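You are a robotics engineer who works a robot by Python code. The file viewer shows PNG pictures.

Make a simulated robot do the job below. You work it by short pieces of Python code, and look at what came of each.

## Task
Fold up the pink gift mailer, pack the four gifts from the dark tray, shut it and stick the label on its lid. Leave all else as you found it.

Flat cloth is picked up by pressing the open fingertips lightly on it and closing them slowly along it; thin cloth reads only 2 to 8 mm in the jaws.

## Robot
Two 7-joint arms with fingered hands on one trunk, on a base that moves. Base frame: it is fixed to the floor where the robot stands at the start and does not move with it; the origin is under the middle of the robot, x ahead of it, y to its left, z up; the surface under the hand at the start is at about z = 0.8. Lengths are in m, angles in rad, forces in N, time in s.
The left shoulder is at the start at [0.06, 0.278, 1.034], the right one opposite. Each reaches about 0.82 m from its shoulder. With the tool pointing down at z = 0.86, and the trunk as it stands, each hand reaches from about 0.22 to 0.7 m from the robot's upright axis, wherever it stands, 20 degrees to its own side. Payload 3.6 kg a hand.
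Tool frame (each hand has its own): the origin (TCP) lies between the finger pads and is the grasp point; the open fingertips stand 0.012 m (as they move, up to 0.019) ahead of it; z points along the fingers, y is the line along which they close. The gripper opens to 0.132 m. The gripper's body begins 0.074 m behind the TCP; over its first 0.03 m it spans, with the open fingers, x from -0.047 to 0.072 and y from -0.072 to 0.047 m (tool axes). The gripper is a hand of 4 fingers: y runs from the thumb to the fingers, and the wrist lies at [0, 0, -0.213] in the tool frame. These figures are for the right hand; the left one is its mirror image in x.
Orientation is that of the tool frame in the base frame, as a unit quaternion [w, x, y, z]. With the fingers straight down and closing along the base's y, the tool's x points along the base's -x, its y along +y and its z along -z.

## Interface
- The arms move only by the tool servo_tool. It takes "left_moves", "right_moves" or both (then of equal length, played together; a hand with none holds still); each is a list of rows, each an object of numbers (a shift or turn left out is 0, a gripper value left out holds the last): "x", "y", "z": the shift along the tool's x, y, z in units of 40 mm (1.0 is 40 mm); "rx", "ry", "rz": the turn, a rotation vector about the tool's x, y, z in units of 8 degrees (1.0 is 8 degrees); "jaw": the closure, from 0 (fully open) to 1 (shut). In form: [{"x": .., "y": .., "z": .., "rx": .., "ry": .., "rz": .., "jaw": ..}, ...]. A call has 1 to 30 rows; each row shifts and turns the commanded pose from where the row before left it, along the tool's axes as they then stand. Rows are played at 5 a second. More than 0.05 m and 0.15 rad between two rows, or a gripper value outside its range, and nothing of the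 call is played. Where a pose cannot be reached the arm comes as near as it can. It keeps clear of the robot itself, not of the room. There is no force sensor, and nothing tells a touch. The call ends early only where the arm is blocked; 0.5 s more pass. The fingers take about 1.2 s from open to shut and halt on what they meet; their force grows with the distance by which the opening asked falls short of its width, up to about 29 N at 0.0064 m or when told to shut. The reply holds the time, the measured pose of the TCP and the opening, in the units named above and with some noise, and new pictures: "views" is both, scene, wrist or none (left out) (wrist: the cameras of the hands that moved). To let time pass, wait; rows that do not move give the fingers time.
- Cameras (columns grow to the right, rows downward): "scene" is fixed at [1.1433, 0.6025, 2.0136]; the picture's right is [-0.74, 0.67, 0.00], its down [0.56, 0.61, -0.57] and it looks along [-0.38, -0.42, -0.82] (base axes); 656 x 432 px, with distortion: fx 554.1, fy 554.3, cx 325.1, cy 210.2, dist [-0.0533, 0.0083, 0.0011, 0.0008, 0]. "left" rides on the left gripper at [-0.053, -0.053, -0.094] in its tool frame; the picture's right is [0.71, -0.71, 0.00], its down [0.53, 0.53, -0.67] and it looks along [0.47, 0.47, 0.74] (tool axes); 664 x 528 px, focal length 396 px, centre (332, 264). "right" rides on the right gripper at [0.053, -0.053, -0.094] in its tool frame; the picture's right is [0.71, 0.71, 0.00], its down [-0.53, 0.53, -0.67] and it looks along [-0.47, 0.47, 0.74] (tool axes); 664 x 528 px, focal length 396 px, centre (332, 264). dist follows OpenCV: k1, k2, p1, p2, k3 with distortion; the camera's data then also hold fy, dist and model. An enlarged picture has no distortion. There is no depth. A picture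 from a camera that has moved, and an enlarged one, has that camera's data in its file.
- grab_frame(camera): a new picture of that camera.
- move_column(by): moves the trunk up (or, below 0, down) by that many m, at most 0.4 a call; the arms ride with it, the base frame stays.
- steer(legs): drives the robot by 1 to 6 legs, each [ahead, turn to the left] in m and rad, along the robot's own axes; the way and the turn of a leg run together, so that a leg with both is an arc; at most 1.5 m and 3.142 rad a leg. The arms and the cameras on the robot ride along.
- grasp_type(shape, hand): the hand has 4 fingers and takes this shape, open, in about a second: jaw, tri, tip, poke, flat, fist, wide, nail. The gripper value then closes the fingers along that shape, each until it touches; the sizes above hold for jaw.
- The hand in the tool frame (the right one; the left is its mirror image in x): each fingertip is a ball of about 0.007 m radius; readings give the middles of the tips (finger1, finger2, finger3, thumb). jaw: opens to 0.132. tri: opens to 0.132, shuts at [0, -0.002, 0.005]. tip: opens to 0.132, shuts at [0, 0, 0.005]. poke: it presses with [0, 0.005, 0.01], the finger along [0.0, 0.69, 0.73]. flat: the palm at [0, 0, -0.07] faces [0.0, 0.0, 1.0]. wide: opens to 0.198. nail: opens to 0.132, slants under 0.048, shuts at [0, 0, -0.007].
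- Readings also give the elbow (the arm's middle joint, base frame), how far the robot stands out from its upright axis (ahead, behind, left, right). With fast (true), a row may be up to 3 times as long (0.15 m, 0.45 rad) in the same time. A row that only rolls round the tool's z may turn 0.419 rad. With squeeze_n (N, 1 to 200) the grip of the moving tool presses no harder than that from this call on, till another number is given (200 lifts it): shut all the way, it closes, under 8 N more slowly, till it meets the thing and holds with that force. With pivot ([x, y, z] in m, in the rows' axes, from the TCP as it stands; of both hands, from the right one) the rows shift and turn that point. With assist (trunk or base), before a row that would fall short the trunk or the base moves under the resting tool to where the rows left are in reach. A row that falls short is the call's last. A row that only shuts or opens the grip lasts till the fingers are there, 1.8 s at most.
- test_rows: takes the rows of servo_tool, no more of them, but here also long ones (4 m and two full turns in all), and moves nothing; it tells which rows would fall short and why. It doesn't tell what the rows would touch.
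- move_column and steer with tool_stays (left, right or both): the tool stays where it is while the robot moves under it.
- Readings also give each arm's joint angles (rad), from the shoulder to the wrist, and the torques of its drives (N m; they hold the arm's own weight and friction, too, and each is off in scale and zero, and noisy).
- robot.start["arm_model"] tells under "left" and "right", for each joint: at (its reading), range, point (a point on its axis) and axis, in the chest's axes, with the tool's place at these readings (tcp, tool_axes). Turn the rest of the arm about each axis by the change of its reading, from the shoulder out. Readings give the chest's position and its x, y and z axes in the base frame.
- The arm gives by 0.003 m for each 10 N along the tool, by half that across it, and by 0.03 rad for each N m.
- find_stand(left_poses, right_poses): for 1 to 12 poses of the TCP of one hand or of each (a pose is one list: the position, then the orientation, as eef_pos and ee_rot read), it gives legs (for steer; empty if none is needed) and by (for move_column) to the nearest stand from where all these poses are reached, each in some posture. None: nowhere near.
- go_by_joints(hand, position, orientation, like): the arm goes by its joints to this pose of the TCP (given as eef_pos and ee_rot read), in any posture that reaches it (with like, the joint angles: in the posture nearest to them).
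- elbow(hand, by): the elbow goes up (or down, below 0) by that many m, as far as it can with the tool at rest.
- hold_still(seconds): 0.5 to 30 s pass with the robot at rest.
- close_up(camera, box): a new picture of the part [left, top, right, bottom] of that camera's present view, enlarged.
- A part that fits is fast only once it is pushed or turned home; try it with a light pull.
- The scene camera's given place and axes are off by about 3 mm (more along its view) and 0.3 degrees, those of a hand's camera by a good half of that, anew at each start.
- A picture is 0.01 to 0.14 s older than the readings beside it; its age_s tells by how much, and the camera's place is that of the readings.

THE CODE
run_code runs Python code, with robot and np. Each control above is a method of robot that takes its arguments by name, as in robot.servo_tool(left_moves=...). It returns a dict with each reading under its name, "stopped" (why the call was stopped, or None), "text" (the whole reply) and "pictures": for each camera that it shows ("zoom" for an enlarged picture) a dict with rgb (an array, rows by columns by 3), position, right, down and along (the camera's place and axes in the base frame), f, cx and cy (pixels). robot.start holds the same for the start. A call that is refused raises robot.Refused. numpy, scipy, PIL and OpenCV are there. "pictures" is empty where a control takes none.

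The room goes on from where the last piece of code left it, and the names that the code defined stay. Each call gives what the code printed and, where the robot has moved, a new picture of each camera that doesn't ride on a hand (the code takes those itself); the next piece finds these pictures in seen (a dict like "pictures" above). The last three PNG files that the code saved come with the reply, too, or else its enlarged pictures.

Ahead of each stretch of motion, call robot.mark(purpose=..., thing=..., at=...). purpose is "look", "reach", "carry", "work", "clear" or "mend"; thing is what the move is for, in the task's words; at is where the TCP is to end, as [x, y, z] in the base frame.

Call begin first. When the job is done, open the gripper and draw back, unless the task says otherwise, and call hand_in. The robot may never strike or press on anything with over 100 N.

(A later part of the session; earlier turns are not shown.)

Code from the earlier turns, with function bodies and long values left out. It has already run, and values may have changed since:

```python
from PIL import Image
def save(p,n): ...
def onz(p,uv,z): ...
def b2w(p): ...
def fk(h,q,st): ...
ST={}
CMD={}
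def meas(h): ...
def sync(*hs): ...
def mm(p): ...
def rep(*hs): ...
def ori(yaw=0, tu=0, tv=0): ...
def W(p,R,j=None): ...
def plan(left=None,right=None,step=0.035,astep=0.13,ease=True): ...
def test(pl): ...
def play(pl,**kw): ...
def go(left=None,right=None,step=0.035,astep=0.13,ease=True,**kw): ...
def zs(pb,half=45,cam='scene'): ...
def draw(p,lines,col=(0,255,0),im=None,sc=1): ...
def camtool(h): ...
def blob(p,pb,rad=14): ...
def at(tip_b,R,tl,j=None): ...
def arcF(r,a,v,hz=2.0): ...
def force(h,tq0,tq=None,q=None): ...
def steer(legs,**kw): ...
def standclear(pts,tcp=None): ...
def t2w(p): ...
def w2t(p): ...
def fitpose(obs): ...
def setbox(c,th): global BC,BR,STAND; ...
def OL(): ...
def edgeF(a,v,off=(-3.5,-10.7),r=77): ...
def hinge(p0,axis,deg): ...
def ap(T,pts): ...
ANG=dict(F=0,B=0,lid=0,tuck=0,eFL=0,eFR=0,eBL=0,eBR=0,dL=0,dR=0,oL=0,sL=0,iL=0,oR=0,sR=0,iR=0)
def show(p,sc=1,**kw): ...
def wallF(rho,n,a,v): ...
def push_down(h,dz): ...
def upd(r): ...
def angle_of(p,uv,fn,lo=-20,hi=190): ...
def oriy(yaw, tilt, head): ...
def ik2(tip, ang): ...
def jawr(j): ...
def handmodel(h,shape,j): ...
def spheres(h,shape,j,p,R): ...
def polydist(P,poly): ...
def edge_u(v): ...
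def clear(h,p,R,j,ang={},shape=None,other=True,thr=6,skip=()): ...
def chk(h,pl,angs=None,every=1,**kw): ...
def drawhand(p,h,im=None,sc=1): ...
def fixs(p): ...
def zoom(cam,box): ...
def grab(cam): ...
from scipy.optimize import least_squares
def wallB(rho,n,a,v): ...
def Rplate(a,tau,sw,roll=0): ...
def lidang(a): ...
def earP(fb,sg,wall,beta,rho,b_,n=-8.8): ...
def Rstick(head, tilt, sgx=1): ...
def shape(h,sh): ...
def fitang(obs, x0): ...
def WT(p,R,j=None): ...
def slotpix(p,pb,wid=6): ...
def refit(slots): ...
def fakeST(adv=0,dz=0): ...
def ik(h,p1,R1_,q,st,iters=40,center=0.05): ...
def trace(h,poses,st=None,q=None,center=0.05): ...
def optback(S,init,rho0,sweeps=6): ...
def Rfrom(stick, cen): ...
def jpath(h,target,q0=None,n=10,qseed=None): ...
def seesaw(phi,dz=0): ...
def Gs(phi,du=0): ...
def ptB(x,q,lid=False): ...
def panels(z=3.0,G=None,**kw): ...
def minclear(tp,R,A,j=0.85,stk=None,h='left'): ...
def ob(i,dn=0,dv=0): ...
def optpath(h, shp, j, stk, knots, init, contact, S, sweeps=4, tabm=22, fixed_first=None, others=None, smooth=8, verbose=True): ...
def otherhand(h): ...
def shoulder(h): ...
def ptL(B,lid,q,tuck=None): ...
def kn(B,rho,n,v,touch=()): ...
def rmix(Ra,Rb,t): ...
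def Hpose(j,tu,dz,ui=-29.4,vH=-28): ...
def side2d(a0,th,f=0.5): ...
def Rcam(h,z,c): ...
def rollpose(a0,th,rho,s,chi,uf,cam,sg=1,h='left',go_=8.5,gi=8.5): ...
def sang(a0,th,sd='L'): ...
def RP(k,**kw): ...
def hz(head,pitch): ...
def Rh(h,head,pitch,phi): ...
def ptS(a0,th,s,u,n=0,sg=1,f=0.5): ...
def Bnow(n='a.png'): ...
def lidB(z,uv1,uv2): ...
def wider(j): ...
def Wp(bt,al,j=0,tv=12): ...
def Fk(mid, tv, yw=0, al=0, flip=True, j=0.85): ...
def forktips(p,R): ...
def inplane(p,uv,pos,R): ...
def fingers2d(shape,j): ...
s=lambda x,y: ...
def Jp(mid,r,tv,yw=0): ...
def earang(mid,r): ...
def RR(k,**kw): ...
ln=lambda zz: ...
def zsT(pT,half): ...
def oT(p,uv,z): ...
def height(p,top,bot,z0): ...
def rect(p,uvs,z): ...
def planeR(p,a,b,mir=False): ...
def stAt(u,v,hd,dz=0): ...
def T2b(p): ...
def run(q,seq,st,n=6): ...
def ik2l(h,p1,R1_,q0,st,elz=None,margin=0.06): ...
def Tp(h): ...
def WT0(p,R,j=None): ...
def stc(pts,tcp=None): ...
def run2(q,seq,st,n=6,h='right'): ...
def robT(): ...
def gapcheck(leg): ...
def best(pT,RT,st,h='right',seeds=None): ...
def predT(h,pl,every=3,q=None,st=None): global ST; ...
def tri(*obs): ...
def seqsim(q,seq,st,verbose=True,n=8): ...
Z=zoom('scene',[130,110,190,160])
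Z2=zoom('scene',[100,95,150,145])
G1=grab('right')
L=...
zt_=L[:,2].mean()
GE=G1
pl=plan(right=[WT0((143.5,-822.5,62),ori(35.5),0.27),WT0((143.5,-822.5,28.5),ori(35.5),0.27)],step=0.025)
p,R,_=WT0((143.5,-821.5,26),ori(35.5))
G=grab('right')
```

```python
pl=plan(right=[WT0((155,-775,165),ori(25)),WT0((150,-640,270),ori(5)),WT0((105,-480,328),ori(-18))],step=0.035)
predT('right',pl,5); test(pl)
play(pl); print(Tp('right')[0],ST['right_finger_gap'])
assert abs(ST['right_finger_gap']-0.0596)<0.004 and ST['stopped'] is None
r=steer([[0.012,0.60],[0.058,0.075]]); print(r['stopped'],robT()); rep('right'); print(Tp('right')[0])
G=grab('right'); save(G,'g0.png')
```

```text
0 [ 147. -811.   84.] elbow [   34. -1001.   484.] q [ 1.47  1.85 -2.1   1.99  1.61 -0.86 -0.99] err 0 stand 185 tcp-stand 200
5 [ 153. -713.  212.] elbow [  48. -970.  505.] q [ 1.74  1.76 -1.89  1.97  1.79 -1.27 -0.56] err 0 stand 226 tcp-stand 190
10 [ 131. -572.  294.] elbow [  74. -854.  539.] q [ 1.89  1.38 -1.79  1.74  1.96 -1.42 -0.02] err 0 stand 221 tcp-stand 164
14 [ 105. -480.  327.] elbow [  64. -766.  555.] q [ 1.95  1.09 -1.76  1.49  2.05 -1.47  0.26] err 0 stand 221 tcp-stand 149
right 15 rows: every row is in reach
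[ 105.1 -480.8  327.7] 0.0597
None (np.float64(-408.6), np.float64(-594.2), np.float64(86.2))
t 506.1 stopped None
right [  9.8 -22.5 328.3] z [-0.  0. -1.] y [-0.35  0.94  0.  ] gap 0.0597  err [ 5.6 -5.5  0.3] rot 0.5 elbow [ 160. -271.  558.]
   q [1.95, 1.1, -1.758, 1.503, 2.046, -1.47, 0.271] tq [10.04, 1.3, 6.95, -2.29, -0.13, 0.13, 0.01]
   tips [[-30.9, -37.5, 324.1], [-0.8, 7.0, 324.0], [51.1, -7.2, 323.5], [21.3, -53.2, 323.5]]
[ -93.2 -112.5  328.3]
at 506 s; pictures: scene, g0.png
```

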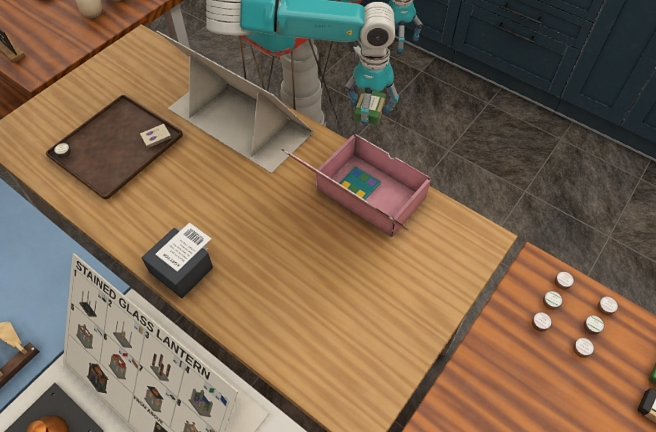

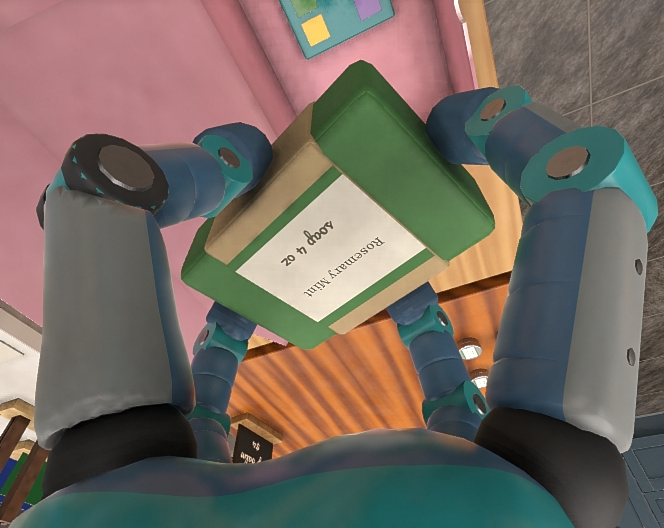

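```python
sync('right')
pl=plan(right=[W((2,28,200),ori(6)),W((1,41,120),ori(0)),W((1,41.5,36),ori(0))],step=0.03)
predT('right',pl,4); test(pl)
print(clear('right',(1,42,25),ori(0),0.36,ang=ANG,other=False,thr=10))
play(pl); rep('right'); tq0=np.array(ST['right_joint torques'])
G=grab('right'); save(G,'g0.png'); Z=zs((0,20,40),70); save(Z,'z.png')
```

```text
0 [ -94. -108.  315.] elbow [  54. -356.  551.] q [ 1.93  1.08 -1.77  1.5   2.04 -1.44  0.29] err 0 stand 184 tcp-stand 256
4 [-100.  -69.  218.] elbow [  30. -317.  504.] q [ 1.77  0.93 -1.83  1.35  1.99 -1.27  0.44] err 0 stand 181 tcp-stand 283
8 [-102.  -49.  115.] elbow [   7. -291.  443.] q [ 1.59  0.78 -1.87  1.18  1.95 -1.12  0.52] err 0 stand 166 tcp-stand 301
12 [-102.  -48.   35.] elbow [ -10. -283.  390.] q [ 1.45  0.67 -1.89  1.04  1.92 -1.02  0.48] err 0 stand 130 tcp-stand 306
12 [-102.  -48.   35.] elbow [ -10. -283.  390.] q [ 1.45  0.67 -1.89  1.04  1.92 -1.02  0.48] err 0 stand 130 tcp-stand 306
right 13 rows: every row is in reach
{'base:f3T': 9.5, 'base:f1T': 9.5, 'base:f0T': 9.5, 'base:f2T': 9.5, 'eBL:f1p': 9.3, 'oL:f1p': 9.3, 'sL:f1p': 9.6, 'iL:f1m': 6.3, 'iL:f1p': 3.1}
t 509.2 stopped None
right [ 1.3 43.3 36.2] z [-0.   -0.01 -1.  ] y [ 0.    1.   -0.01] gap 0.0598  err [0.3 1.8 0.2] rot 0.4 elbow [  93. -193.  388.]
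   q [1.447, 0.682, -1.855, 1.042, 1.901, -1.044, 0.489] tq [12.8, 6.34, 5.87, -1.78, -0.04, 0.08, -0.02]
   tips [[-42.1, 43.5, 32.0], [1.6, 74.6, 31.6], [45.3, 43.1, 31.4], [1.2, 10.5, 31.7]]
at 509 s; pictures: scene, g0.png, z.png
```

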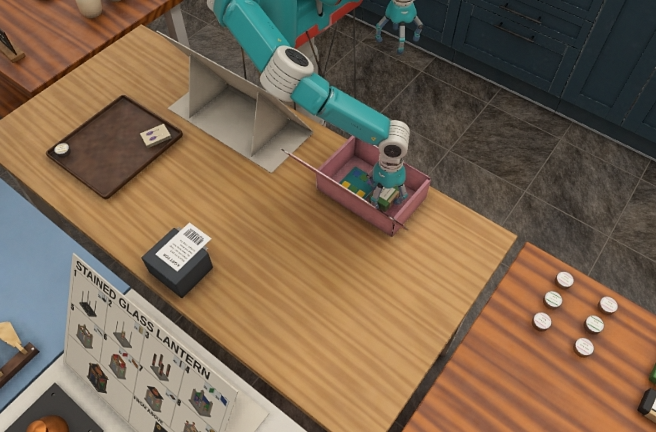

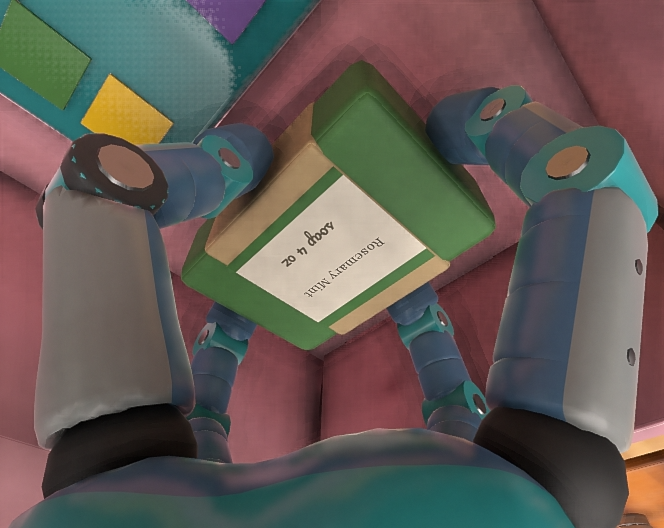

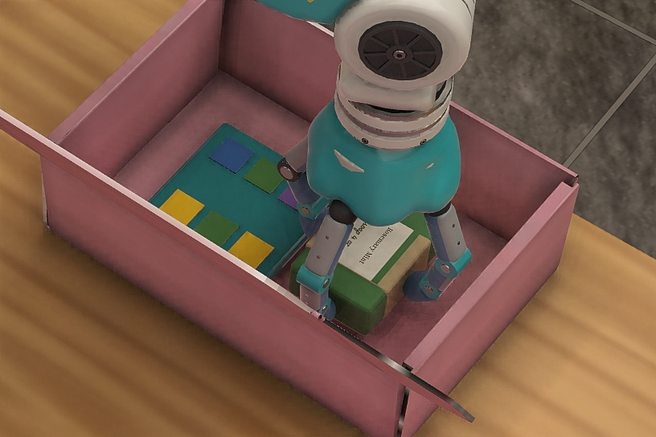

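```python
go(right=[W((1,40.5,22.5),ori(0))],step=0.006)
print(mm(meas('right')[0]),force('right',tq0))
robot.mark(purpose='clear',thing='green soap gift',at=list(map(float,t2w((-92,-120,318)))))
p,R=CMD['right']; play({'right':[(p,R,0.355)]}); print(ST['right_finger_gap'],ST['right_fingertips'])
pl=plan(right=[W((1,40,60),ori(0),0.355),W((1,38,135),ori(0),0.355)],step=0.03); play(pl); rep('right')
G=grab('right'); save(G,'g1.png')
Z=zs((0,0,40),70); save(Z,'z.png')
```

```text
[ 1.  41.4 21.2] [-1.2 -0.  -4.4]
0.0878 [[0.051, 0.0004, 0.0045], [-0.0004, 0.0488, 0.0055], [-0.0502, -0.0003, 0.0055], [-0.0004, -0.0534, 0.0056]]
t 513.7 stopped None
right [  0.3  39.1 131.5] z [-0.   -0.01 -1.  ] y [ 0.    1.   -0.01] gap 0.0862  err [-0.7  1.1 -3.5] rot 0.4 elbow [ 114. -204.  454.]
   q [1.62, 0.806, -1.859, 1.213, 1.95, -1.148, 0.539] tq [12.09, 4.24, 6.03, -1.63, 0.03, -0.08, -0.02]
   tips [[-50.7, 39.6, 127.0], [0.8, 87.9, 125.7], [50.5, 38.7, 126.0], [-0.0, -9.7, 126.8]]
at 514 s; pictures: scene, g1.png, z.png
```

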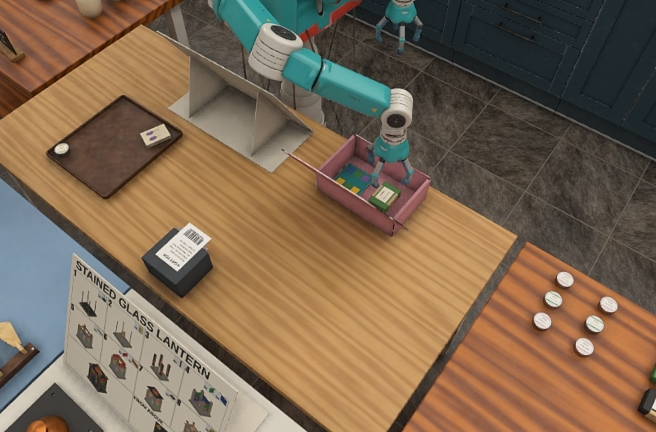

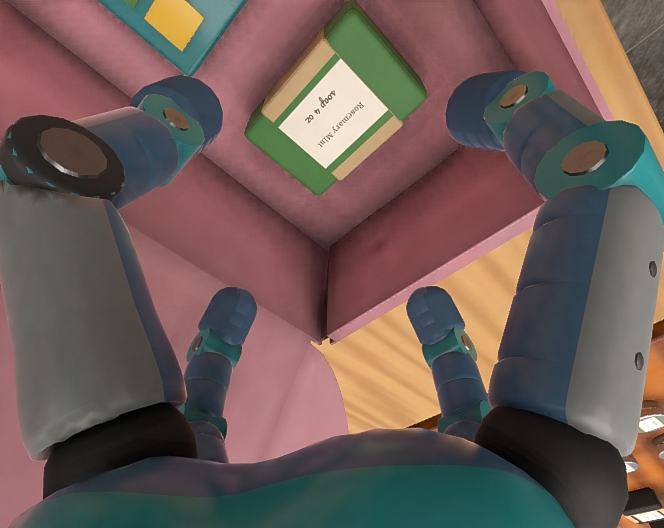

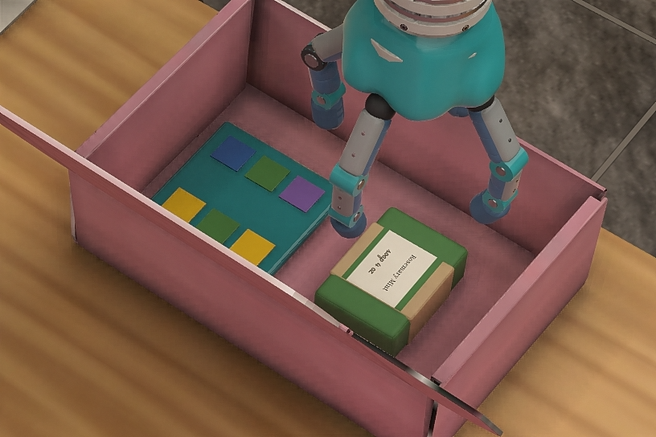

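```python
def oB(p,uv,z): return mm(onz(p,uv,b2w([0,0,z/1000])[2]))
print('coaster',[oB(Z,uv,9).tolist() for uv in [(226,121),(152,196),(327,210),(270,270)]], oB(G,(190,76),9), oB(G,(243,0),9))
print('soap',[oB(G,uv,28).tolist() for uv in [(278,124),(341,59),(389,110),(326,169)]])
print('floor corners',oB(Z,(249,84),3),oB(G,(329,246),3))
print('rim',oB(Z,(253,0),82),oB(Z,(603,195),82),oB(Z,(71,163),82))
```

```text
coaster [[-41.0, -106.8, 9.0], [31.3, -107.1, 9.0], [-23.7, -20.2, 9.0], [31.9, -20.9, 9.0]] [ 43.  -19.5   9. ] [ -2.9 -19.8   9. ]
soap [[23.1, 24.9, 28.0], [-20.4, 25.9, 28.0], [-21.0, 59.3, 28.0], [24.1, 59.7, 28.0]]
floor corners [ -77.1 -115.9    3. ] [ 76.5 113.2   3. ]
rim [ -74.1 -115.1   82. ] [-77.6 122.   82. ] [  86.  -123.1   82. ]
at 514 s; pictures: none, as the robot has not moved
```

```python
robot.mark(purpose='reach',thing='earring box gift on the dark tray',at=list(map(float,t2w((122,-703,17)))))
print(gapcheck([-0.055,-0.65]))
go(right=[WT0((-92,-125,320),ori(14),0.3)],step=0.04)
r=steer([[-0.055,-0.65]]); print(r['stopped'],robT())
shape('right','tip'); sync('right'); rep('right'); print(Tp('right')[0], ST['right_fingertips'])
pl=plan(right=[WT0((150,-600,250),ori(-22),0.3),WT0((135,-690,150),ori(-21),0.45),WT0((128,-705,85),ori(-21),0.5)],step=0.04)
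predT('right',pl,4); test(pl)
```

```text
(np.float64(18.1), (-429, -644, np.float64(49.0)))
None (np.float64(-449.4), np.float64(-628.3), np.float64(48.8))
t 518.9 stopped None
right [ 192.7 -353.6  318.3] z [-0. -0. -1.] y [ 0.4   0.91 -0.  ] gap 0.1318  err [0. 0. 0.] rot 0.0 elbow [ 167. -642.  554.]
   q [1.941, 1.129, -1.758, 1.567, 2.033, -1.452, 0.417] tq [10.37, 1.49, 6.96, -1.85, 0.0, 0.02, 0.04]
   tips [[106.2, -314.8, 325.6], [222.6, -288.6, 313.7], [277.7, -391.2, 325.2], [162.8, -420.1, 312.3]]
[  89.7 -443.6  318.3] [[0.0948, 0.0005, -0.0072], [-0.0011, 0.0716, 0.0043], [-0.093, 0.0, -0.007], [0.0004, -0.0728, 0.0063]]
0 [  96. -459.  310.] elbow [  67. -745.  550.] q [ 1.93  1.17 -1.77  1.6   2.02 -1.44  0.4 ] err 0 stand 218 tcp-stand 134
4 [ 144. -585.  256.] elbow [  69. -858.  524.] q [ 1.83  1.54 -1.85  1.83  1.89 -1.34  0.22] err 0 stand 212 tcp-stand 175
8 [ 136. -685.  154.] elbow [  49. -929.  497.] q [ 1.64  1.76 -1.98  2.04  1.69 -1.09  0.14] err 0 stand 195 tcp-stand 164
11 [ 128. -705.   84.] elbow [  59. -918.  481.] q [ 1.5   1.7  -2.07  2.03  1.57 -0.88  0.19] err 0 stand 161 tcp-stand 139
right 12 rows: every row is in reach
at 519 s; pictures: scene
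```

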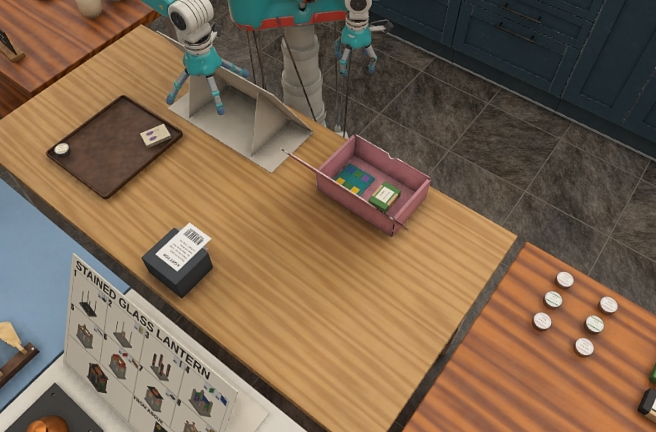

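```python
pl=plan(right=[WT0((155,-600,250),ori(-22),0.3),WT0((140,-690,150),ori(-21),0.45),WT0((130,-707.3,70),ori(-20.5),0.5)],step=0.04)
play(pl); rep('right'); print(Tp('right')[0])
G1=grab('right'); save(G1,'g1.png')
```

```text
t 522.0 stopped None
right [ 233.2 -618.6   69.6] z [ 0.  0. -1.] y [0.35 0.94 0.  ] gap 0.0664  err [ 0.2 -1.3 -0.4] rot 0.1 elbow [ 169. -825.  477.]
   q [1.459, 1.684, -2.08, 2.005, 1.546, -0.834, 0.176] tq [5.71, 3.82, 5.79, 0.01, -0.02, -0.14, 0.05]
   tips [[142.8, -585.4, 78.8], [247.0, -581.4, 64.7], [321.5, -651.4, 76.7], [219.2, -656.4, 64.1]]
[ 130.2 -708.6   69.6]
at 522 s; pictures: scene, g1.png
```

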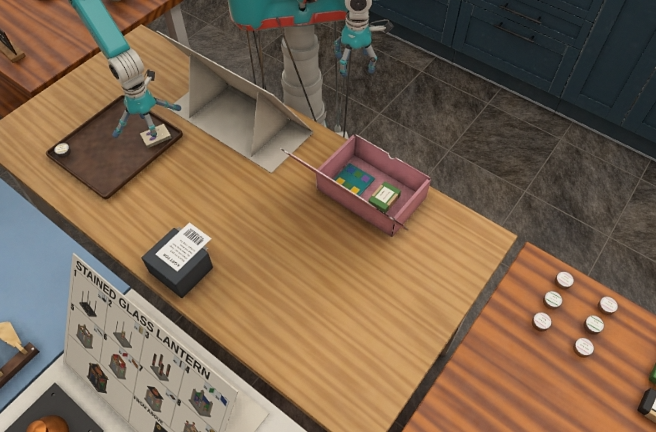

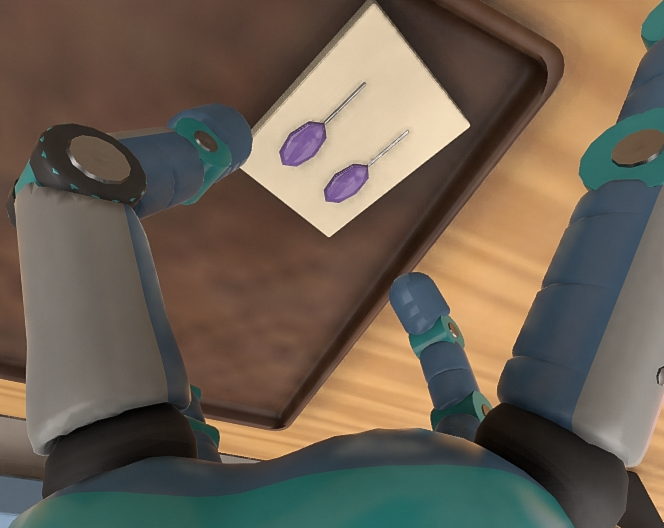

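```python
P=np.array([oT(G1,uv,15.5) for uv in [(375,1),(470,125),(329,237)]]); print(P,(P[0]+P[2])/2,np.degrees(np.arctan2(*(P[2]-P[1])[1::-1])),np.linalg.norm(P[0]-P[1]),np.linalg.norm(P[2]-P[1]))
print(tri((G1,(329,237)),(GE,(326,297))),tri((G1,(375,1)),(GE,(465,258))))
print('rim',[oT(G1,uv,14).tolist() for uv in [(530,100),(450,205),(395,275)]])
```

```text
[[  75.4 -717.7   15.5]
 [  94.9 -666.1   15.5]
 [ 165.8 -692.3   15.5]] [ 120.6 -705.    15.5] -20.281013395070133 55.16167147576297 75.58604368532592
(array([ 165. , -692.6,   16.8]), [0.2, 0.2]) (array([  75.7, -717.7,   17.5]), [0.6, 0.6])
rim [[78.6, -651.4, 14.0], [128.3, -650.7, 14.0], [175.3, -650.8, 14.0]]
at 522 s; pictures: none, as the robot has not moved
```

```python
go(right=[WT0((130,-707.5,30),ori(-20.3),0.5)],step=0.02); tq0=np.array(ST['right_joint torques']); print(Tp('right')[0])
go(right=[WT0((130,-707.5,19),ori(-20.3),0.5)],step=0.006); print(Tp('right')[0],force('right',tq0))
p,R=CMD['right']; play({'right':[(p,R,1.0)]},squeeze_n=12); print(ST['right_finger_gap'],ST['right_fingertips'],Tp('right')[0])
G=grab('right'); save(G,'g0.png')
```

```text
[ 130.6 -707.8   33. ]
[ 132.3 -708.7   18.6] [ 0.2 -0.4 -0.5]
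0.0509 [[0.0889, -0.0002, -0.0023], [-0.0006, 0.0321, 0.0058], [-0.0877, -0.0006, -0.0021], [0.0, -0.0311, 0.0051]] [ 132.2 -708.6   18.7]
at 526 s; pictures: scene, g0.png
```

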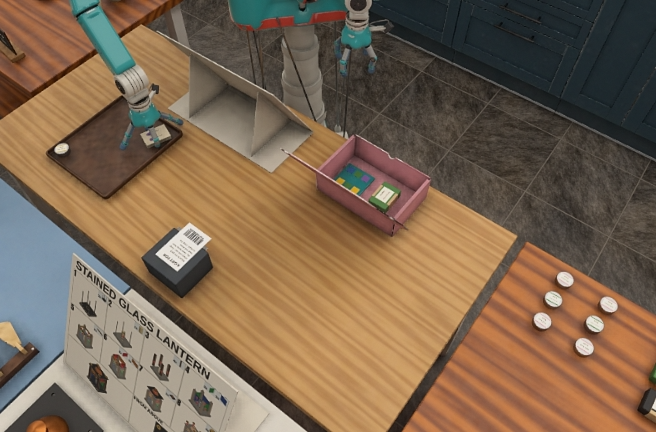

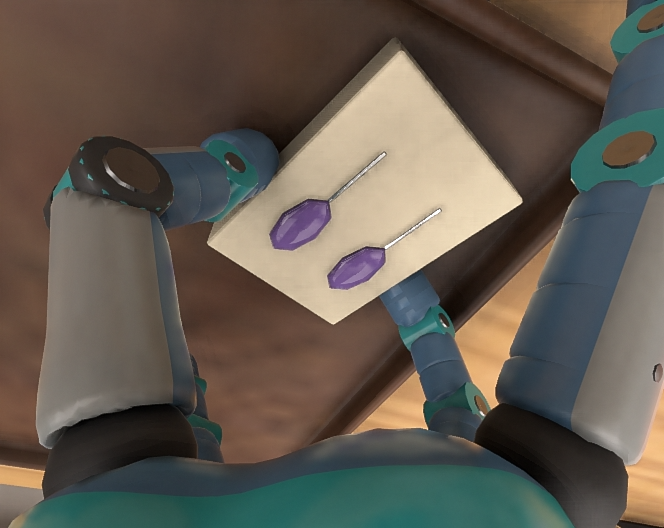

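```python
ZEAR=Tp('right')[0][2]
robot.mark(purpose='carry',thing='earring box gift into the mailer',at=list(map(float,b2w([0,-0.035,0.023]))))
go(right=[WT0((134,-706,62),ori(-20.3))],step=0.012); print(ST['right_finger_gap'],ST['right_fingertips'],Tp('right')[0])
G=grab('right'); save(G,'g0.png')
```

```text
0.0509 [[0.0775, 0.0003, 0.0035], [-0.0006, 0.0321, 0.0058], [-0.0807, 0.0, 0.0022], [0.0, -0.0311, 0.0051]] [ 135.1 -704.9   64.4]
at 527 s; pictures: scene, g0.png
```

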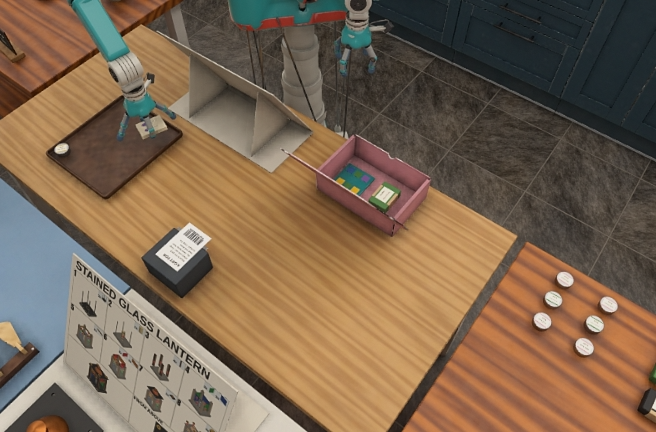

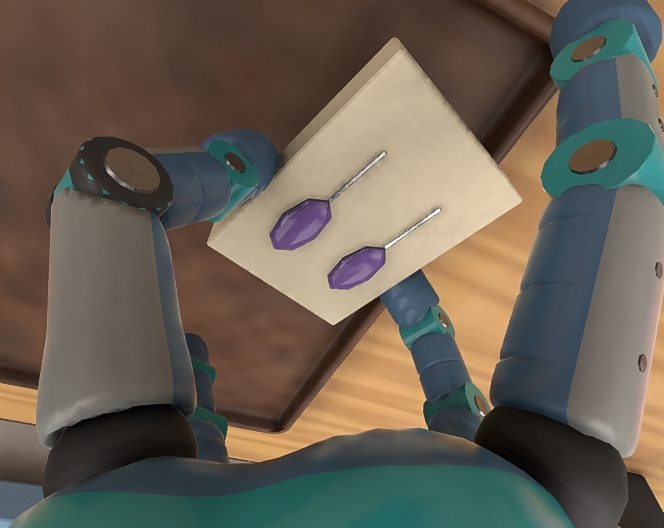

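```python
pl=plan(right=[WT0((145,-690,150),ori(-14)),WT0((150,-590,260),ori(-2)),WT0((88,-450,322),ori(10))],step=0.035)
predT('right',pl,5); test(pl)
play(pl); print(Tp('right')[0],ST['right_finger_gap'],ST['right_fingertips'])
assert abs(ST['right_finger_gap']-0.0509)<0.004 and ST['stopped'] is None
r=steer([[0.012,0.57],[0.025,0.06]]); print(r['stopped'],robT()); rep('right'); print(Tp('right')[0],ST['right_fingertips'])
G=grab('right'); save(G,'g0.png')
```

```text
0 [ 136. -703.   77.] elbow [  64. -913.  476.] q [ 1.44  1.68 -2.03  1.99  1.57 -0.87  0.14] err 0 stand 167 tcp-stand 147
5 [ 148. -632.  213.] elbow [  63. -896.  509.] q [ 1.72  1.65 -1.86  1.93  1.81 -1.26 -0.09] err 0 stand 209 tcp-stand 185
10 [ 113. -506.  296.] elbow [  75. -791.  538.] q [ 1.87  1.32 -1.73  1.72  1.96 -1.43 -0.13] err 0 stand 213 tcp-stand 146
13 [  88. -450.  321.] elbow [  68. -738.  548.] q [ 1.9   1.15 -1.69  1.59  2.   -1.48 -0.15] err 0 stand 218 tcp-stand 131
right 14 rows: every row is in reach
[  85.6 -452.2  322.4] 0.0508 [[0.0775, 0.0003, 0.0035], [-0.0006, 0.0321, 0.0058], [-0.0807, 0.0, 0.0022], [0.0007, -0.0295, 0.0052]]
None (np.float64(-414.3), np.float64(-592.0), np.float64(84.3))
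t 533.6 stopped None
right [ 15.4 -47.  324.9] z [ 0.    0.01 -1.  ] y [-0.72  0.7   0.  ] gap 0.0508  err [-7.1 -2.3  2.9] rot 0.5 elbow [ 171. -291.  552.]
   q [1.936, 1.157, -1.723, 1.606, 2.018, -1.471, -0.152] tq [9.36, 0.87, 6.66, -1.99, -0.12, 0.09, 0.0]
   tips [[-38.8, -102.5, 321.0], [-7.3, -24.3, 319.2], [71.5, 11.0, 323.1], [36.1, -68.0, 319.6]]
[ -87.6 -137.   324.9] [[0.0775, 0.0003, 0.0035], [-0.0006, 0.0321, 0.0058], [-0.0807, 0.0, 0.0022], [0.0007, -0.0295, 0.0052]]
at 534 s; pictures: scene, g0.png
```

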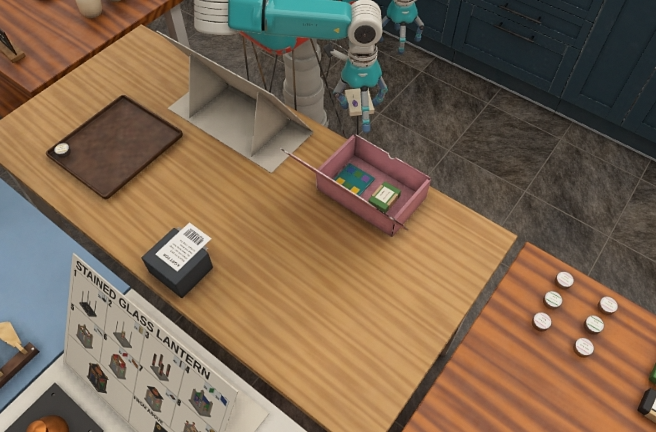

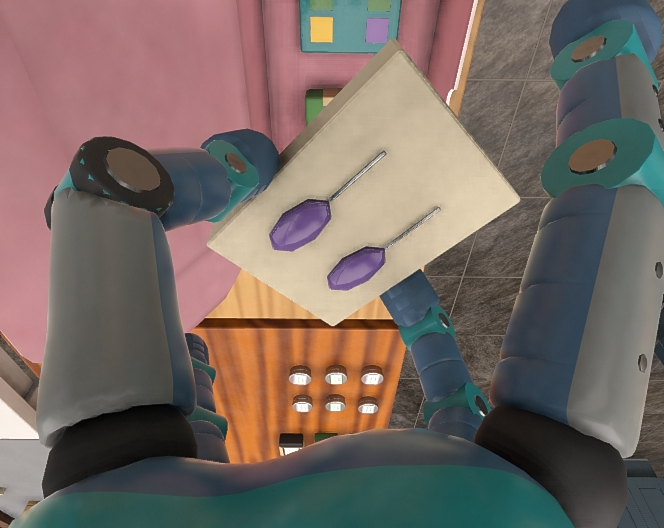

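```python
sync('right')
pl=plan(right=[W((3,-35,200),ori(48)),W((1,-33,112),ori(48))],step=0.035); play(pl); e=mm(meas('right')[0])-[1,-33,112]; print(e)
G=grab('right'); im=draw(G,list(panels(**ANG).values())); Image.fromarray(im).save('g1.png')
print(clear('right',(1,-33,23),ori(48),0.5,ang=ANG,other=False,thr=10))
```

```text
[-0.5  1.  -2.6]
{'base:f3T': 7.5, 'base:f1T': 7.5, 'B:f2T': 8.6, 'eFR:f0T': 8.6, 'iR:f0d': 8.4, 'iR:f0T': 4.9}
at 536 s; pictures: scene, g1.png
```

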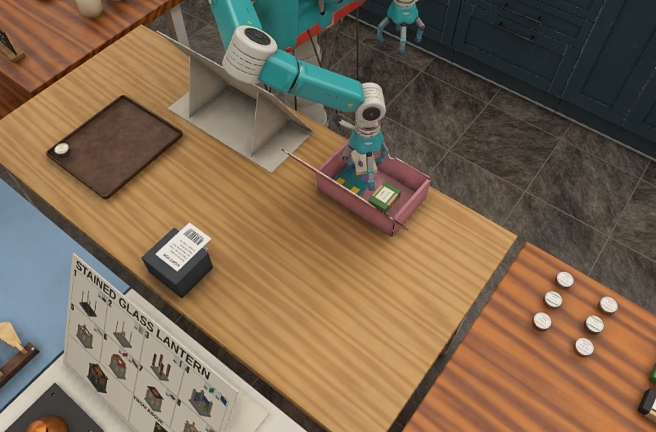

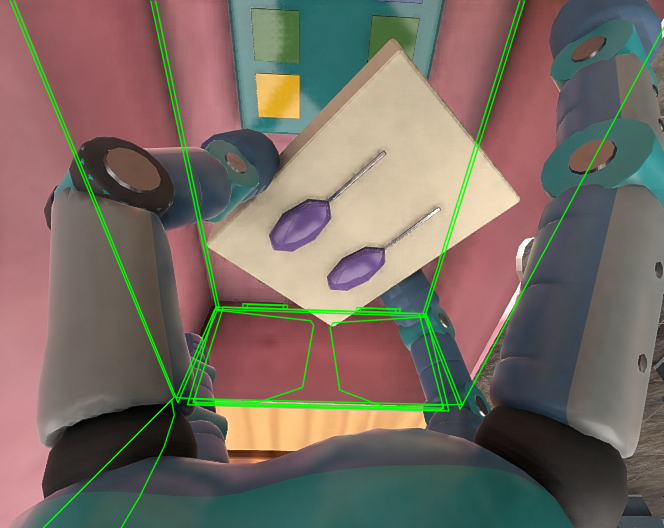

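```python
go(right=[W((1.5,-33.5,36),ori(48))],step=0.025); tq0=np.array(ST['right_joint torques']); m=mm(meas('right')[0]); print(m)
go(right=[W((1.5,-33.5,23.5-(m[2]-36)*0.5),ori(48))],step=0.006); print(mm(meas('right')[0]),force('right',tq0),ST['right_fingertips'])
G=grab('right'); save(G,'g1.png'); Z=zs((0,-20,40),70); save(Z,'z.png')
```

```text
[  1.8 -32.6  33.3]
[  1.7 -33.9  23.8] [-0.5 -0.8 -3. ] [[0.0775, 0.0003, 0.0035], [-0.0006, 0.0321, 0.0058], [-0.0807, 0.0, 0.0022], [0.0007, -0.0295, 0.0052]]
at 538 s; pictures: scene, g1.png, z.png
```

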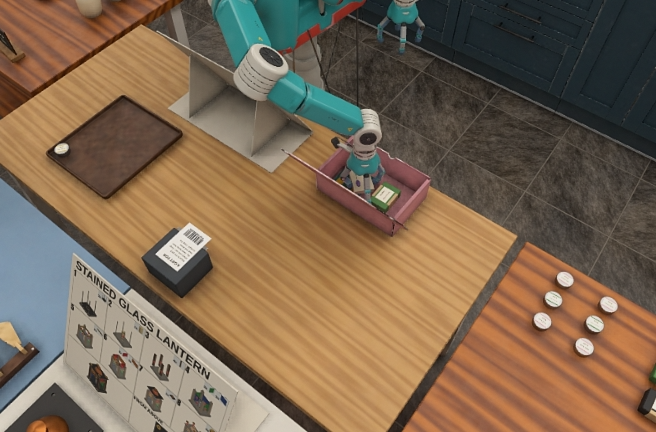

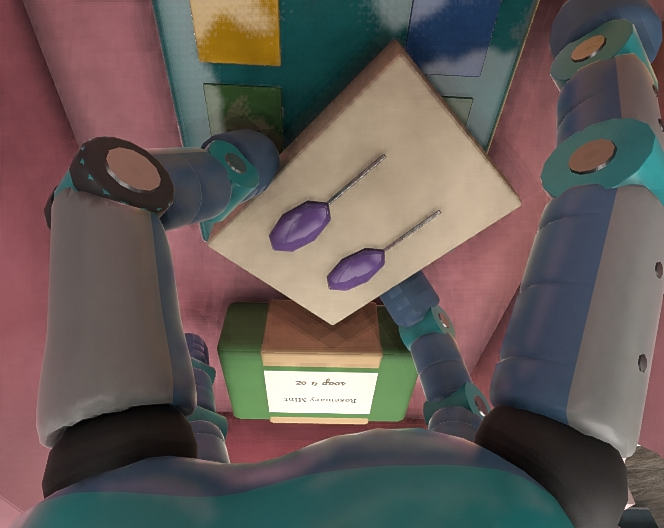

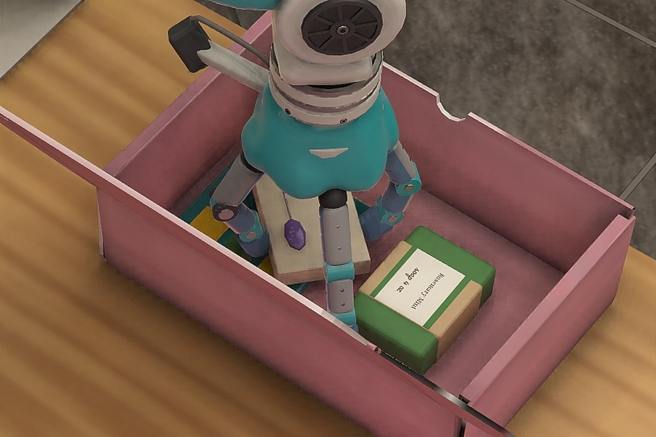

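```python
robot.mark(purpose='clear',thing='earring box gift',at=list(map(float,t2w((-92,-125,318)))))
p,R=CMD['right']; play({'right':[(p+[0,0,0.001],R,0.53)]}); print(ST['right_finger_gap'],ST['right_fingertips'],force('right',tq0))
if ST['right_finger_gap']<0.056:
    p,R=CMD['right']; play({'right':[(p,R,0.53)]*2}); print(ST['right_finger_gap'],ST['right_fingertips'])
pl=plan(right=[W((1.5,-33,60),ori(48),0.53),W((1.5,-32,130),ori(48),0.53)],step=0.025); play(pl); rep('right')
G=grab('right'); save(G,'g1.png')
Z=zs((0,0,40),70); save(Z,'z.png')
```

```text
0.0548 [[0.0775, 0.0003, 0.0035], [0.0001, 0.0354, 0.0056], [-0.0819, -0.0004, 0.0008], [0.0, -0.0321, 0.0045]] [ 0.4  0.2 -1.8]
0.0607 [[0.0775, 0.0003, 0.0035], [-0.0002, 0.0372, 0.0049], [-0.0808, 0.0, 0.0022], [0.0002, -0.0372, 0.0052]]
t 541.3 stopped None
right [  1.9 -30.3 127.7] z [-0.  0. -1.] y [-0.74  0.67  0.  ] gap 0.0625  err [ 0.4  1.7 -2.3] rot 0.2 elbow [ 156. -245.  465.]
   q [1.611, 0.981, -1.819, 1.588, 1.792, -1.107, -0.101] tq [10.86, 3.73, 6.89, -1.0, -0.01, 0.02, 0.04]
   tips [[-61.5, -100.9, 135.0], [-25.6, -5.3, 122.9], [65.1, 40.2, 135.9], [29.5, -55.3, 122.4]]
at 541 s; pictures: scene, g1.png, z.png
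```

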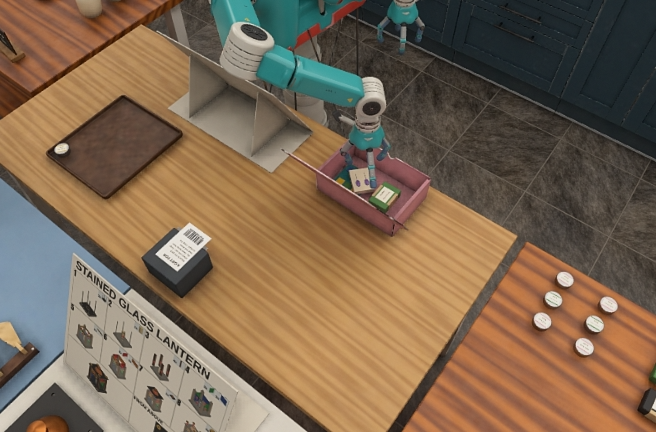

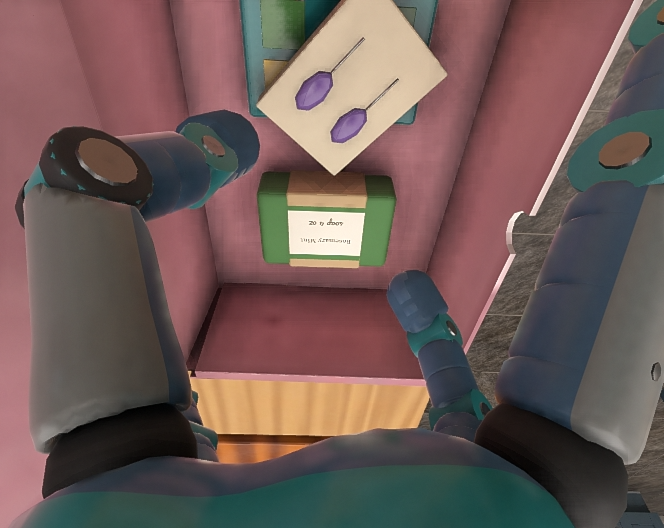

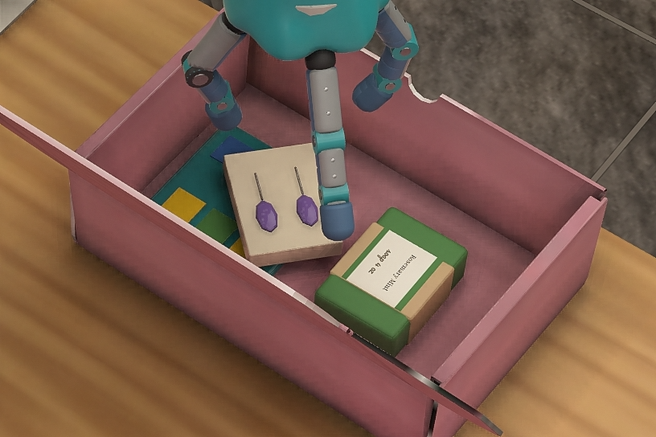

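```python
ZT=zoom('scene',[42,132,90,170]); save(ZT,'z.png')
```

```text
at 541 s; pictures: z.png
```

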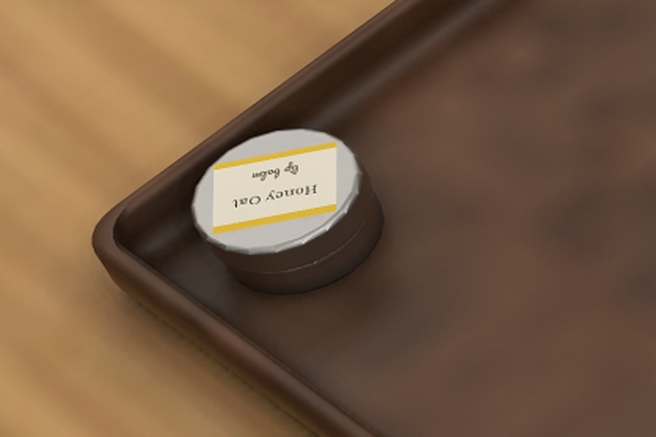

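```python
def circ(p,uvs,z):
    P=np.array([oT(p,uv,z)[:2] for uv in uvs]); r=least_squares(lambda x:np.linalg.norm(P-x[:2],axis=1)-x[2],[*P.mean(0),20]); return r.x.round(1),np.abs(r.fun).max().round(1)
top=[(192,200),(215,160),(260,133),(305,128),(345,145),(362,180),(340,218),(290,246),(245,253),(205,235)]
for z in (19,22,25): print(z,circ(ZT,top,z))
print('bottom',circ(ZT,[(235,280),(260,291),(290,294),(330,284),(365,258),(383,225)],4))
for z in (12,15):
  print(z,'inner top',[oT(ZT,uv,z)[:2].tolist() for uv in [(115,232),(125,210),(200,155),(300,82),(410,2),(130,254),(250,338),(370,430)]])
  print(z,'outer top',[oT(ZT,uv,z)[:2].tolist() for uv in [(92,240),(110,210),(250,108),(395,0)]])
```

```text
19 (array([ 327.9, -877.4,   20.7]), np.float64(0.6))
22 (array([ 328.8, -874.3,   20.6]), np.float64(0.7))
25 (array([ 329.6, -871.1,   20.6]), np.float64(0.7))
bottom (array([ 328.6, -875.2,   19.8]), np.float64(0.2))
12 inner top [[359.7, -904.9], [353.7, -909.1], [330.7, -909.5], [299.6, -910.1], [264.8, -910.5], [361.8, -895.9], [360.0, -849.3], [359.8, -801.5]]
12 outer top [[364.9, -907.3], [356.0, -912.1], [313.0, -912.8], [266.8, -914.2]]
15 inner top [[360.5, -901.8], [354.5, -905.9], [331.5, -906.4], [300.5, -906.9], [265.9, -907.4], [362.6, -892.7], [360.8, -846.3], [360.6, -798.7]]
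15 outer top [[365.6, -904.1], [356.8, -908.9], [313.9, -909.6], [267.8, -911.0]]
at 541 s; pictures: none, as the robot has not moved
```

```python
qs=np.array([1.94,1.13,-1.76,1.57,2.03,-1.45,0.4])
for (u,v,hd) in [(-436,-600,50),(-443,-620,56),(-450,-650,54),(-445,-641,62)]:
    st=stAt(u,v,hd); print((u,v,hd),'shoulder',w2t(fk('right',qs,st)[2][1]))
    q,_=seqsim(qs,[('mid',(200,-600,240),-30),('above',(300,-830,120),-45),('pre',(328,-874,70),-45),('tin',(328,-874,20),-45),('above',(300,-830,120),-45),('mid',(200,-600,240),-30),('top',(100,-450,320),-30)],st)
```

```text
(-436, -600, 50) shoulder [-200.9 -742.6  419.8]
   mid [ 1.79  1.67 -1.9   1.77  1.87 -1.33  0.17] err 0 elbow [  76. -854.  514.] stand 200
   above [ 1.42  1.8  -2.12  1.31  2.13 -0.98 -0.38] err 0 elbow [  62. -904.  480.] stand 188
   pre [ 1.14  1.64 -2.11  1.    2.47 -0.92 -0.7 ] err 0 elbow [  85. -877.  440.] stand 164
   tin [ 0.98  1.52 -2.07  0.89  2.6  -0.86 -0.78] err 0 elbow [  94. -861.  403.] stand 143
   above [ 1.4   1.8  -2.1   1.31  2.13 -0.99 -0.38] err 0 elbow [  62. -905.  479.] stand 152
   mid [ 1.77  1.67 -1.87  1.77  1.87 -1.33  0.17] err 0 elbow [  77. -855.  513.] stand 192
   top [ 1.95  1.29 -1.76  1.73  2.01 -1.46  0.55] err 0 elbow [  82. -738.  554.] stand 201
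(-443, -620, 56) shoulder [-194.3 -737.2  419.8]
   mid [ 1.8   1.79 -1.92  1.81  1.85 -1.35  0.19] err 0 elbow [  81. -858.  509.] stand 197
   above [ 1.49  1.92 -2.25  1.34  2.14 -0.96 -0.39] err 0 elbow [  65. -902.  486.] stand 188
   pre [ 1.17  1.72 -2.28  1.04  2.61 -0.86 -0.77] err 0 elbow [  93. -863.  452.] stand 167
   tin [ 0.97  1.59 -2.23  0.94  2.8  -0.8  -0.87] err 0 elbow [ 104. -845.  414.] stand 146
   above [ 1.46  1.92 -2.22  1.34  2.14 -0.96 -0.39] err 0 elbow [  65. -902.  485.] stand 154
   mid [ 1.77  1.8  -1.89  1.81  1.84 -1.35  0.19] err 0 elbow [  81. -858.  508.] stand 191
   top [ 1.94  1.41 -1.76  1.77  1.99 -1.48  0.59] err 0 elbow [  92. -739.  548.] stand 197
(-450, -650, 54) shoulder [-205.5 -775.8  419.8]
   mid [ 1.78  1.63 -1.9   1.69  1.89 -1.33  0.19] err 0 elbow [  82. -857.  514.] stand 203
   above [ 1.41  1.81 -2.12  1.31  2.13 -0.98 -0.32] err 0 elbow [  67. -920.  480.] stand 195
   pre [ 1.14  1.65 -2.11  1.02  2.46 -0.91 -0.63] err 0 elbow [  87. -893.  442.] stand 173
   tin [ 0.98  1.53 -2.08  0.91  2.6  -0.84 -0.71] err 0 elbow [  96. -877.  406.] stand 153
   above [ 1.4   1.81 -2.1   1.31  2.13 -0.99 -0.32] err 0 elbow [  67. -920.  479.] stand 160
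   mid [ 1.76  1.63 -1.88  1.69  1.89 -1.33  0.19] err 0 elbow [  83. -858.  513.] stand 198
   top [ 1.93  1.25 -1.78  1.6   2.01 -1.46  0.53] err 0 elbow [  76. -738.  551.] stand 203
(-445, -641, 62) shoulder [-185.4 -731.6  419.8]
   mid [ 1.81  1.93 -1.94  1.85  1.82 -1.37  0.22] err 0 elbow [  87. -862.  502.] stand 192
   above [ 1.65  2.07 -2.4   1.38  2.06 -0.98 -0.36] err 0 elbow [  66. -909.  483.] stand 187
   pre [ 1.25  1.79 -2.51  1.09  2.77 -0.8  -0.85] err 0 elbow [ 104. -848.  464.] stand 169
   tin [ 0.77  1.69 -2.08  1.01  2.83 -0.76 -0.88] err 0 elbow [ 112. -844.  423.] stand 147
   above [ 1.05  2.03 -1.92  1.4   2.22 -0.9  -0.41] err 0 elbow [  71. -894.  498.] stand 154
   mid [ 1.31  1.93 -1.43  1.86  1.85 -1.37  0.22] err 0 elbow [  88. -862.  502.] stand 185
   top [ 1.57  1.52 -1.29  1.81  1.87 -1.65  0.68] err 0 elbow [ 118. -737.  502.] stand 183
at 541 s; pictures: none, as the robot has not moved
```

```python
robot.mark(purpose='reach',thing='lip balm tin gift on the dark tray',at=list(map(float,t2w((328.7,-874.7,20)))))
print(gapcheck([-0.025,-0.60]))
go(right=[WT0((-90,-130,320),ori(20),0.4)],step=0.04)
r=steer([[-0.025,-0.60]]); print(r['stopped'],robT())
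shape('right','jaw'); sync('right'); print(Tp('right')[0])
pl=plan(right=[WT0((200,-600,240),ori(-30),0.4),WT0((305,-835,125),ori(-45),0.58),WT0((328.7,-874.7,70),ori(-45),0.6)],step=0.04)
predT('right',pl,4); test(pl)
```

```text
(np.float64(18.4), (-424, -615, np.float64(49.9)))
None (np.float64(-444.0), np.float64(-599.8), np.float64(49.2))
[  89.2 -407.3  319. ]
0 [  98. -423.  312.] elbow [  70. -710.  551.] q [ 1.93  1.17 -1.77  1.6   2.02 -1.44  0.28] err 0 stand 217 tcp-stand 137
4 [ 169. -547.  261.] elbow [  75. -815.  525.] q [ 1.83  1.51 -1.86  1.73  1.91 -1.36  0.21] err 0 stand 207 tcp-stand 199
8 [ 232. -672.  204.] elbow [  57. -886.  502.] q [ 1.69  1.74 -1.96  1.66  1.87 -1.24  0.02] err 0 stand 202 tcp-stand 266
12 [ 289. -798.  142.] elbow [  52. -904.  484.] q [ 1.48  1.78 -2.07  1.36  2.04 -1.06 -0.31] err 0 stand 195 tcp-stand 324
16 [ 329. -875.   69.] elbow [  79. -871.  428.] q [ 1.11  1.58 -2.08  0.9   2.49 -0.96 -0.73] err 0 stand 161 tcp-stand 378
16 [ 329. -875.   69.] elbow [  79. -871.  428.] q [ 1.11  1.58 -2.08  0.9   2.49 -0.96 -0.73] err 0 stand 161 tcp-stand 378
right 17 rows: every row is in reach
at 547 s; pictures: scene
```

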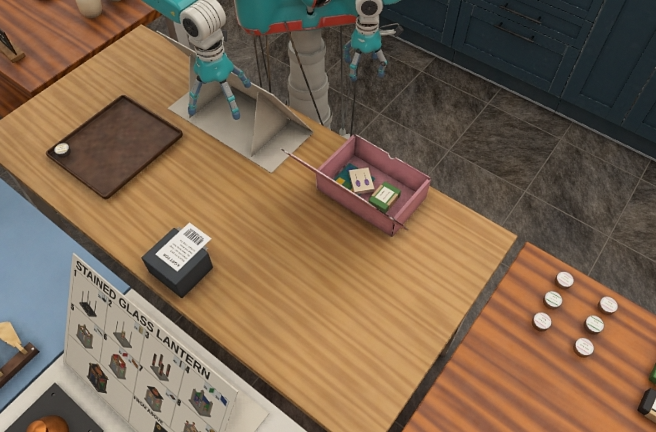

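```python
play(pl); rep('right'); print(Tp('right')[0])
G1=grab('right'); save(G1,'g1.png')
```

```text
t 550.4 stopped None
right [ 432.5 -784.3   69.8] z [-0.  0. -1.] y [ 0.7   0.71 -0.  ] gap 0.0521  err [ 0.8  0.4 -0.2] rot 0.4 elbow [ 182. -784.  429.]
   q [1.063, 1.583, -2.002, 0.899, 2.454, -0.974, -0.721] tq [5.85, 11.5, 2.88, -2.85, -0.11, 0.09, 0.07]
   tips [[409.4, -760.5, 64.1], [455.6, -759.9, 64.4], [456.1, -807.6, 64.9], [409.0, -807.4, 63.9]]
[ 329.5 -874.3   69.8]
at 550 s; pictures: scene, g1.png
```

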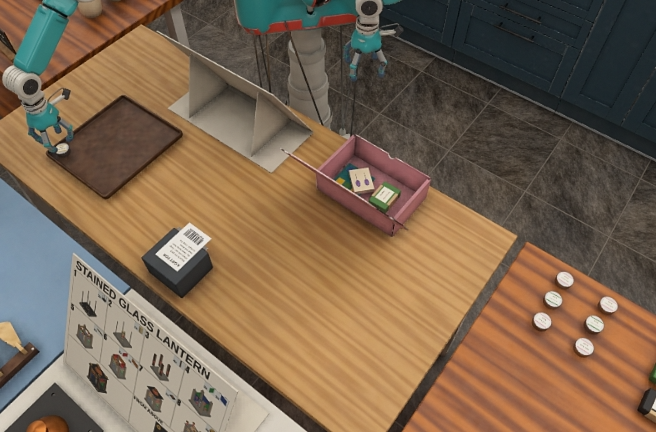

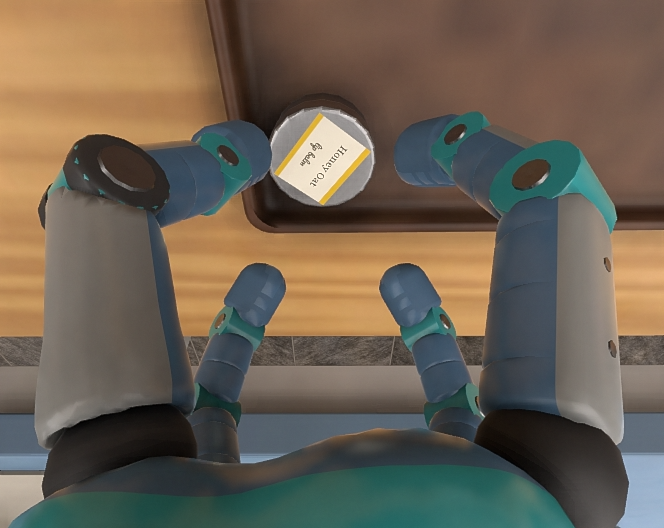

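```python
for a,b in [((319,113),(336,143)),((273,174),(214,164)),((324,206),(213,234)),((369,150),(336,212))]: print(tri((G1,a),(ZT,b)))
for z in (20,22,24): print(z,circ(G1,[(322,106),(355,118),(373,145),(370,178),(345,202),(318,206),(290,195),(273,170),(278,128)],z))
print([oT(G1,uv,14)[:2].tolist() for uv in [(400,222),(300,222),(250,190),(230,60)]])
```

```text
(array([ 308.9, -877.6,   19.5]), [0.3, 0.3])
(array([ 332.8, -896.1,   20. ]), [0.3, 0.3])
(array([ 347.4, -875.9,   20.9]), [0.2, 0.2])
(array([ 323.1, -858.6,   19.5]), [0.3, 0.3])
20 (array([ 327.2, -876.4,   20.8]), np.float64(0.6))
22 (array([ 326.1, -876.4,   20.5]), np.float64(0.6))
24 (array([ 325.2, -876.3,   20.2]), np.float64(0.6))
[[360.7, -841.3], [360.9, -887.2], [344.1, -908.0], [292.6, -908.0]]
at 550 s; pictures: none, as the robot has not moved
```

```python
go(right=[WT0((326.3,-876,36),ori(-45),0.62)],step=0.02); m=Tp('right')[0]; tq0=np.array(ST['right_joint torques']); print(m)
c=np.array([326.3,-876,36])-(m-[326.8,-875.7,36])*0.7; 
go(right=[WT0((c[0],c[1],20.5+(c[2]-36)),ori(-45),0.62)],step=0.007); print(Tp('right')[0],force('right',tq0))
G=grab('right'); save(G,'g0.png')
```

```text
[ 327.8 -874.9   36.9]
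[ 326.2 -875.3   21.1] [-1.8 -2.2 -0.3]
at 552 s; pictures: scene, g0.png
```

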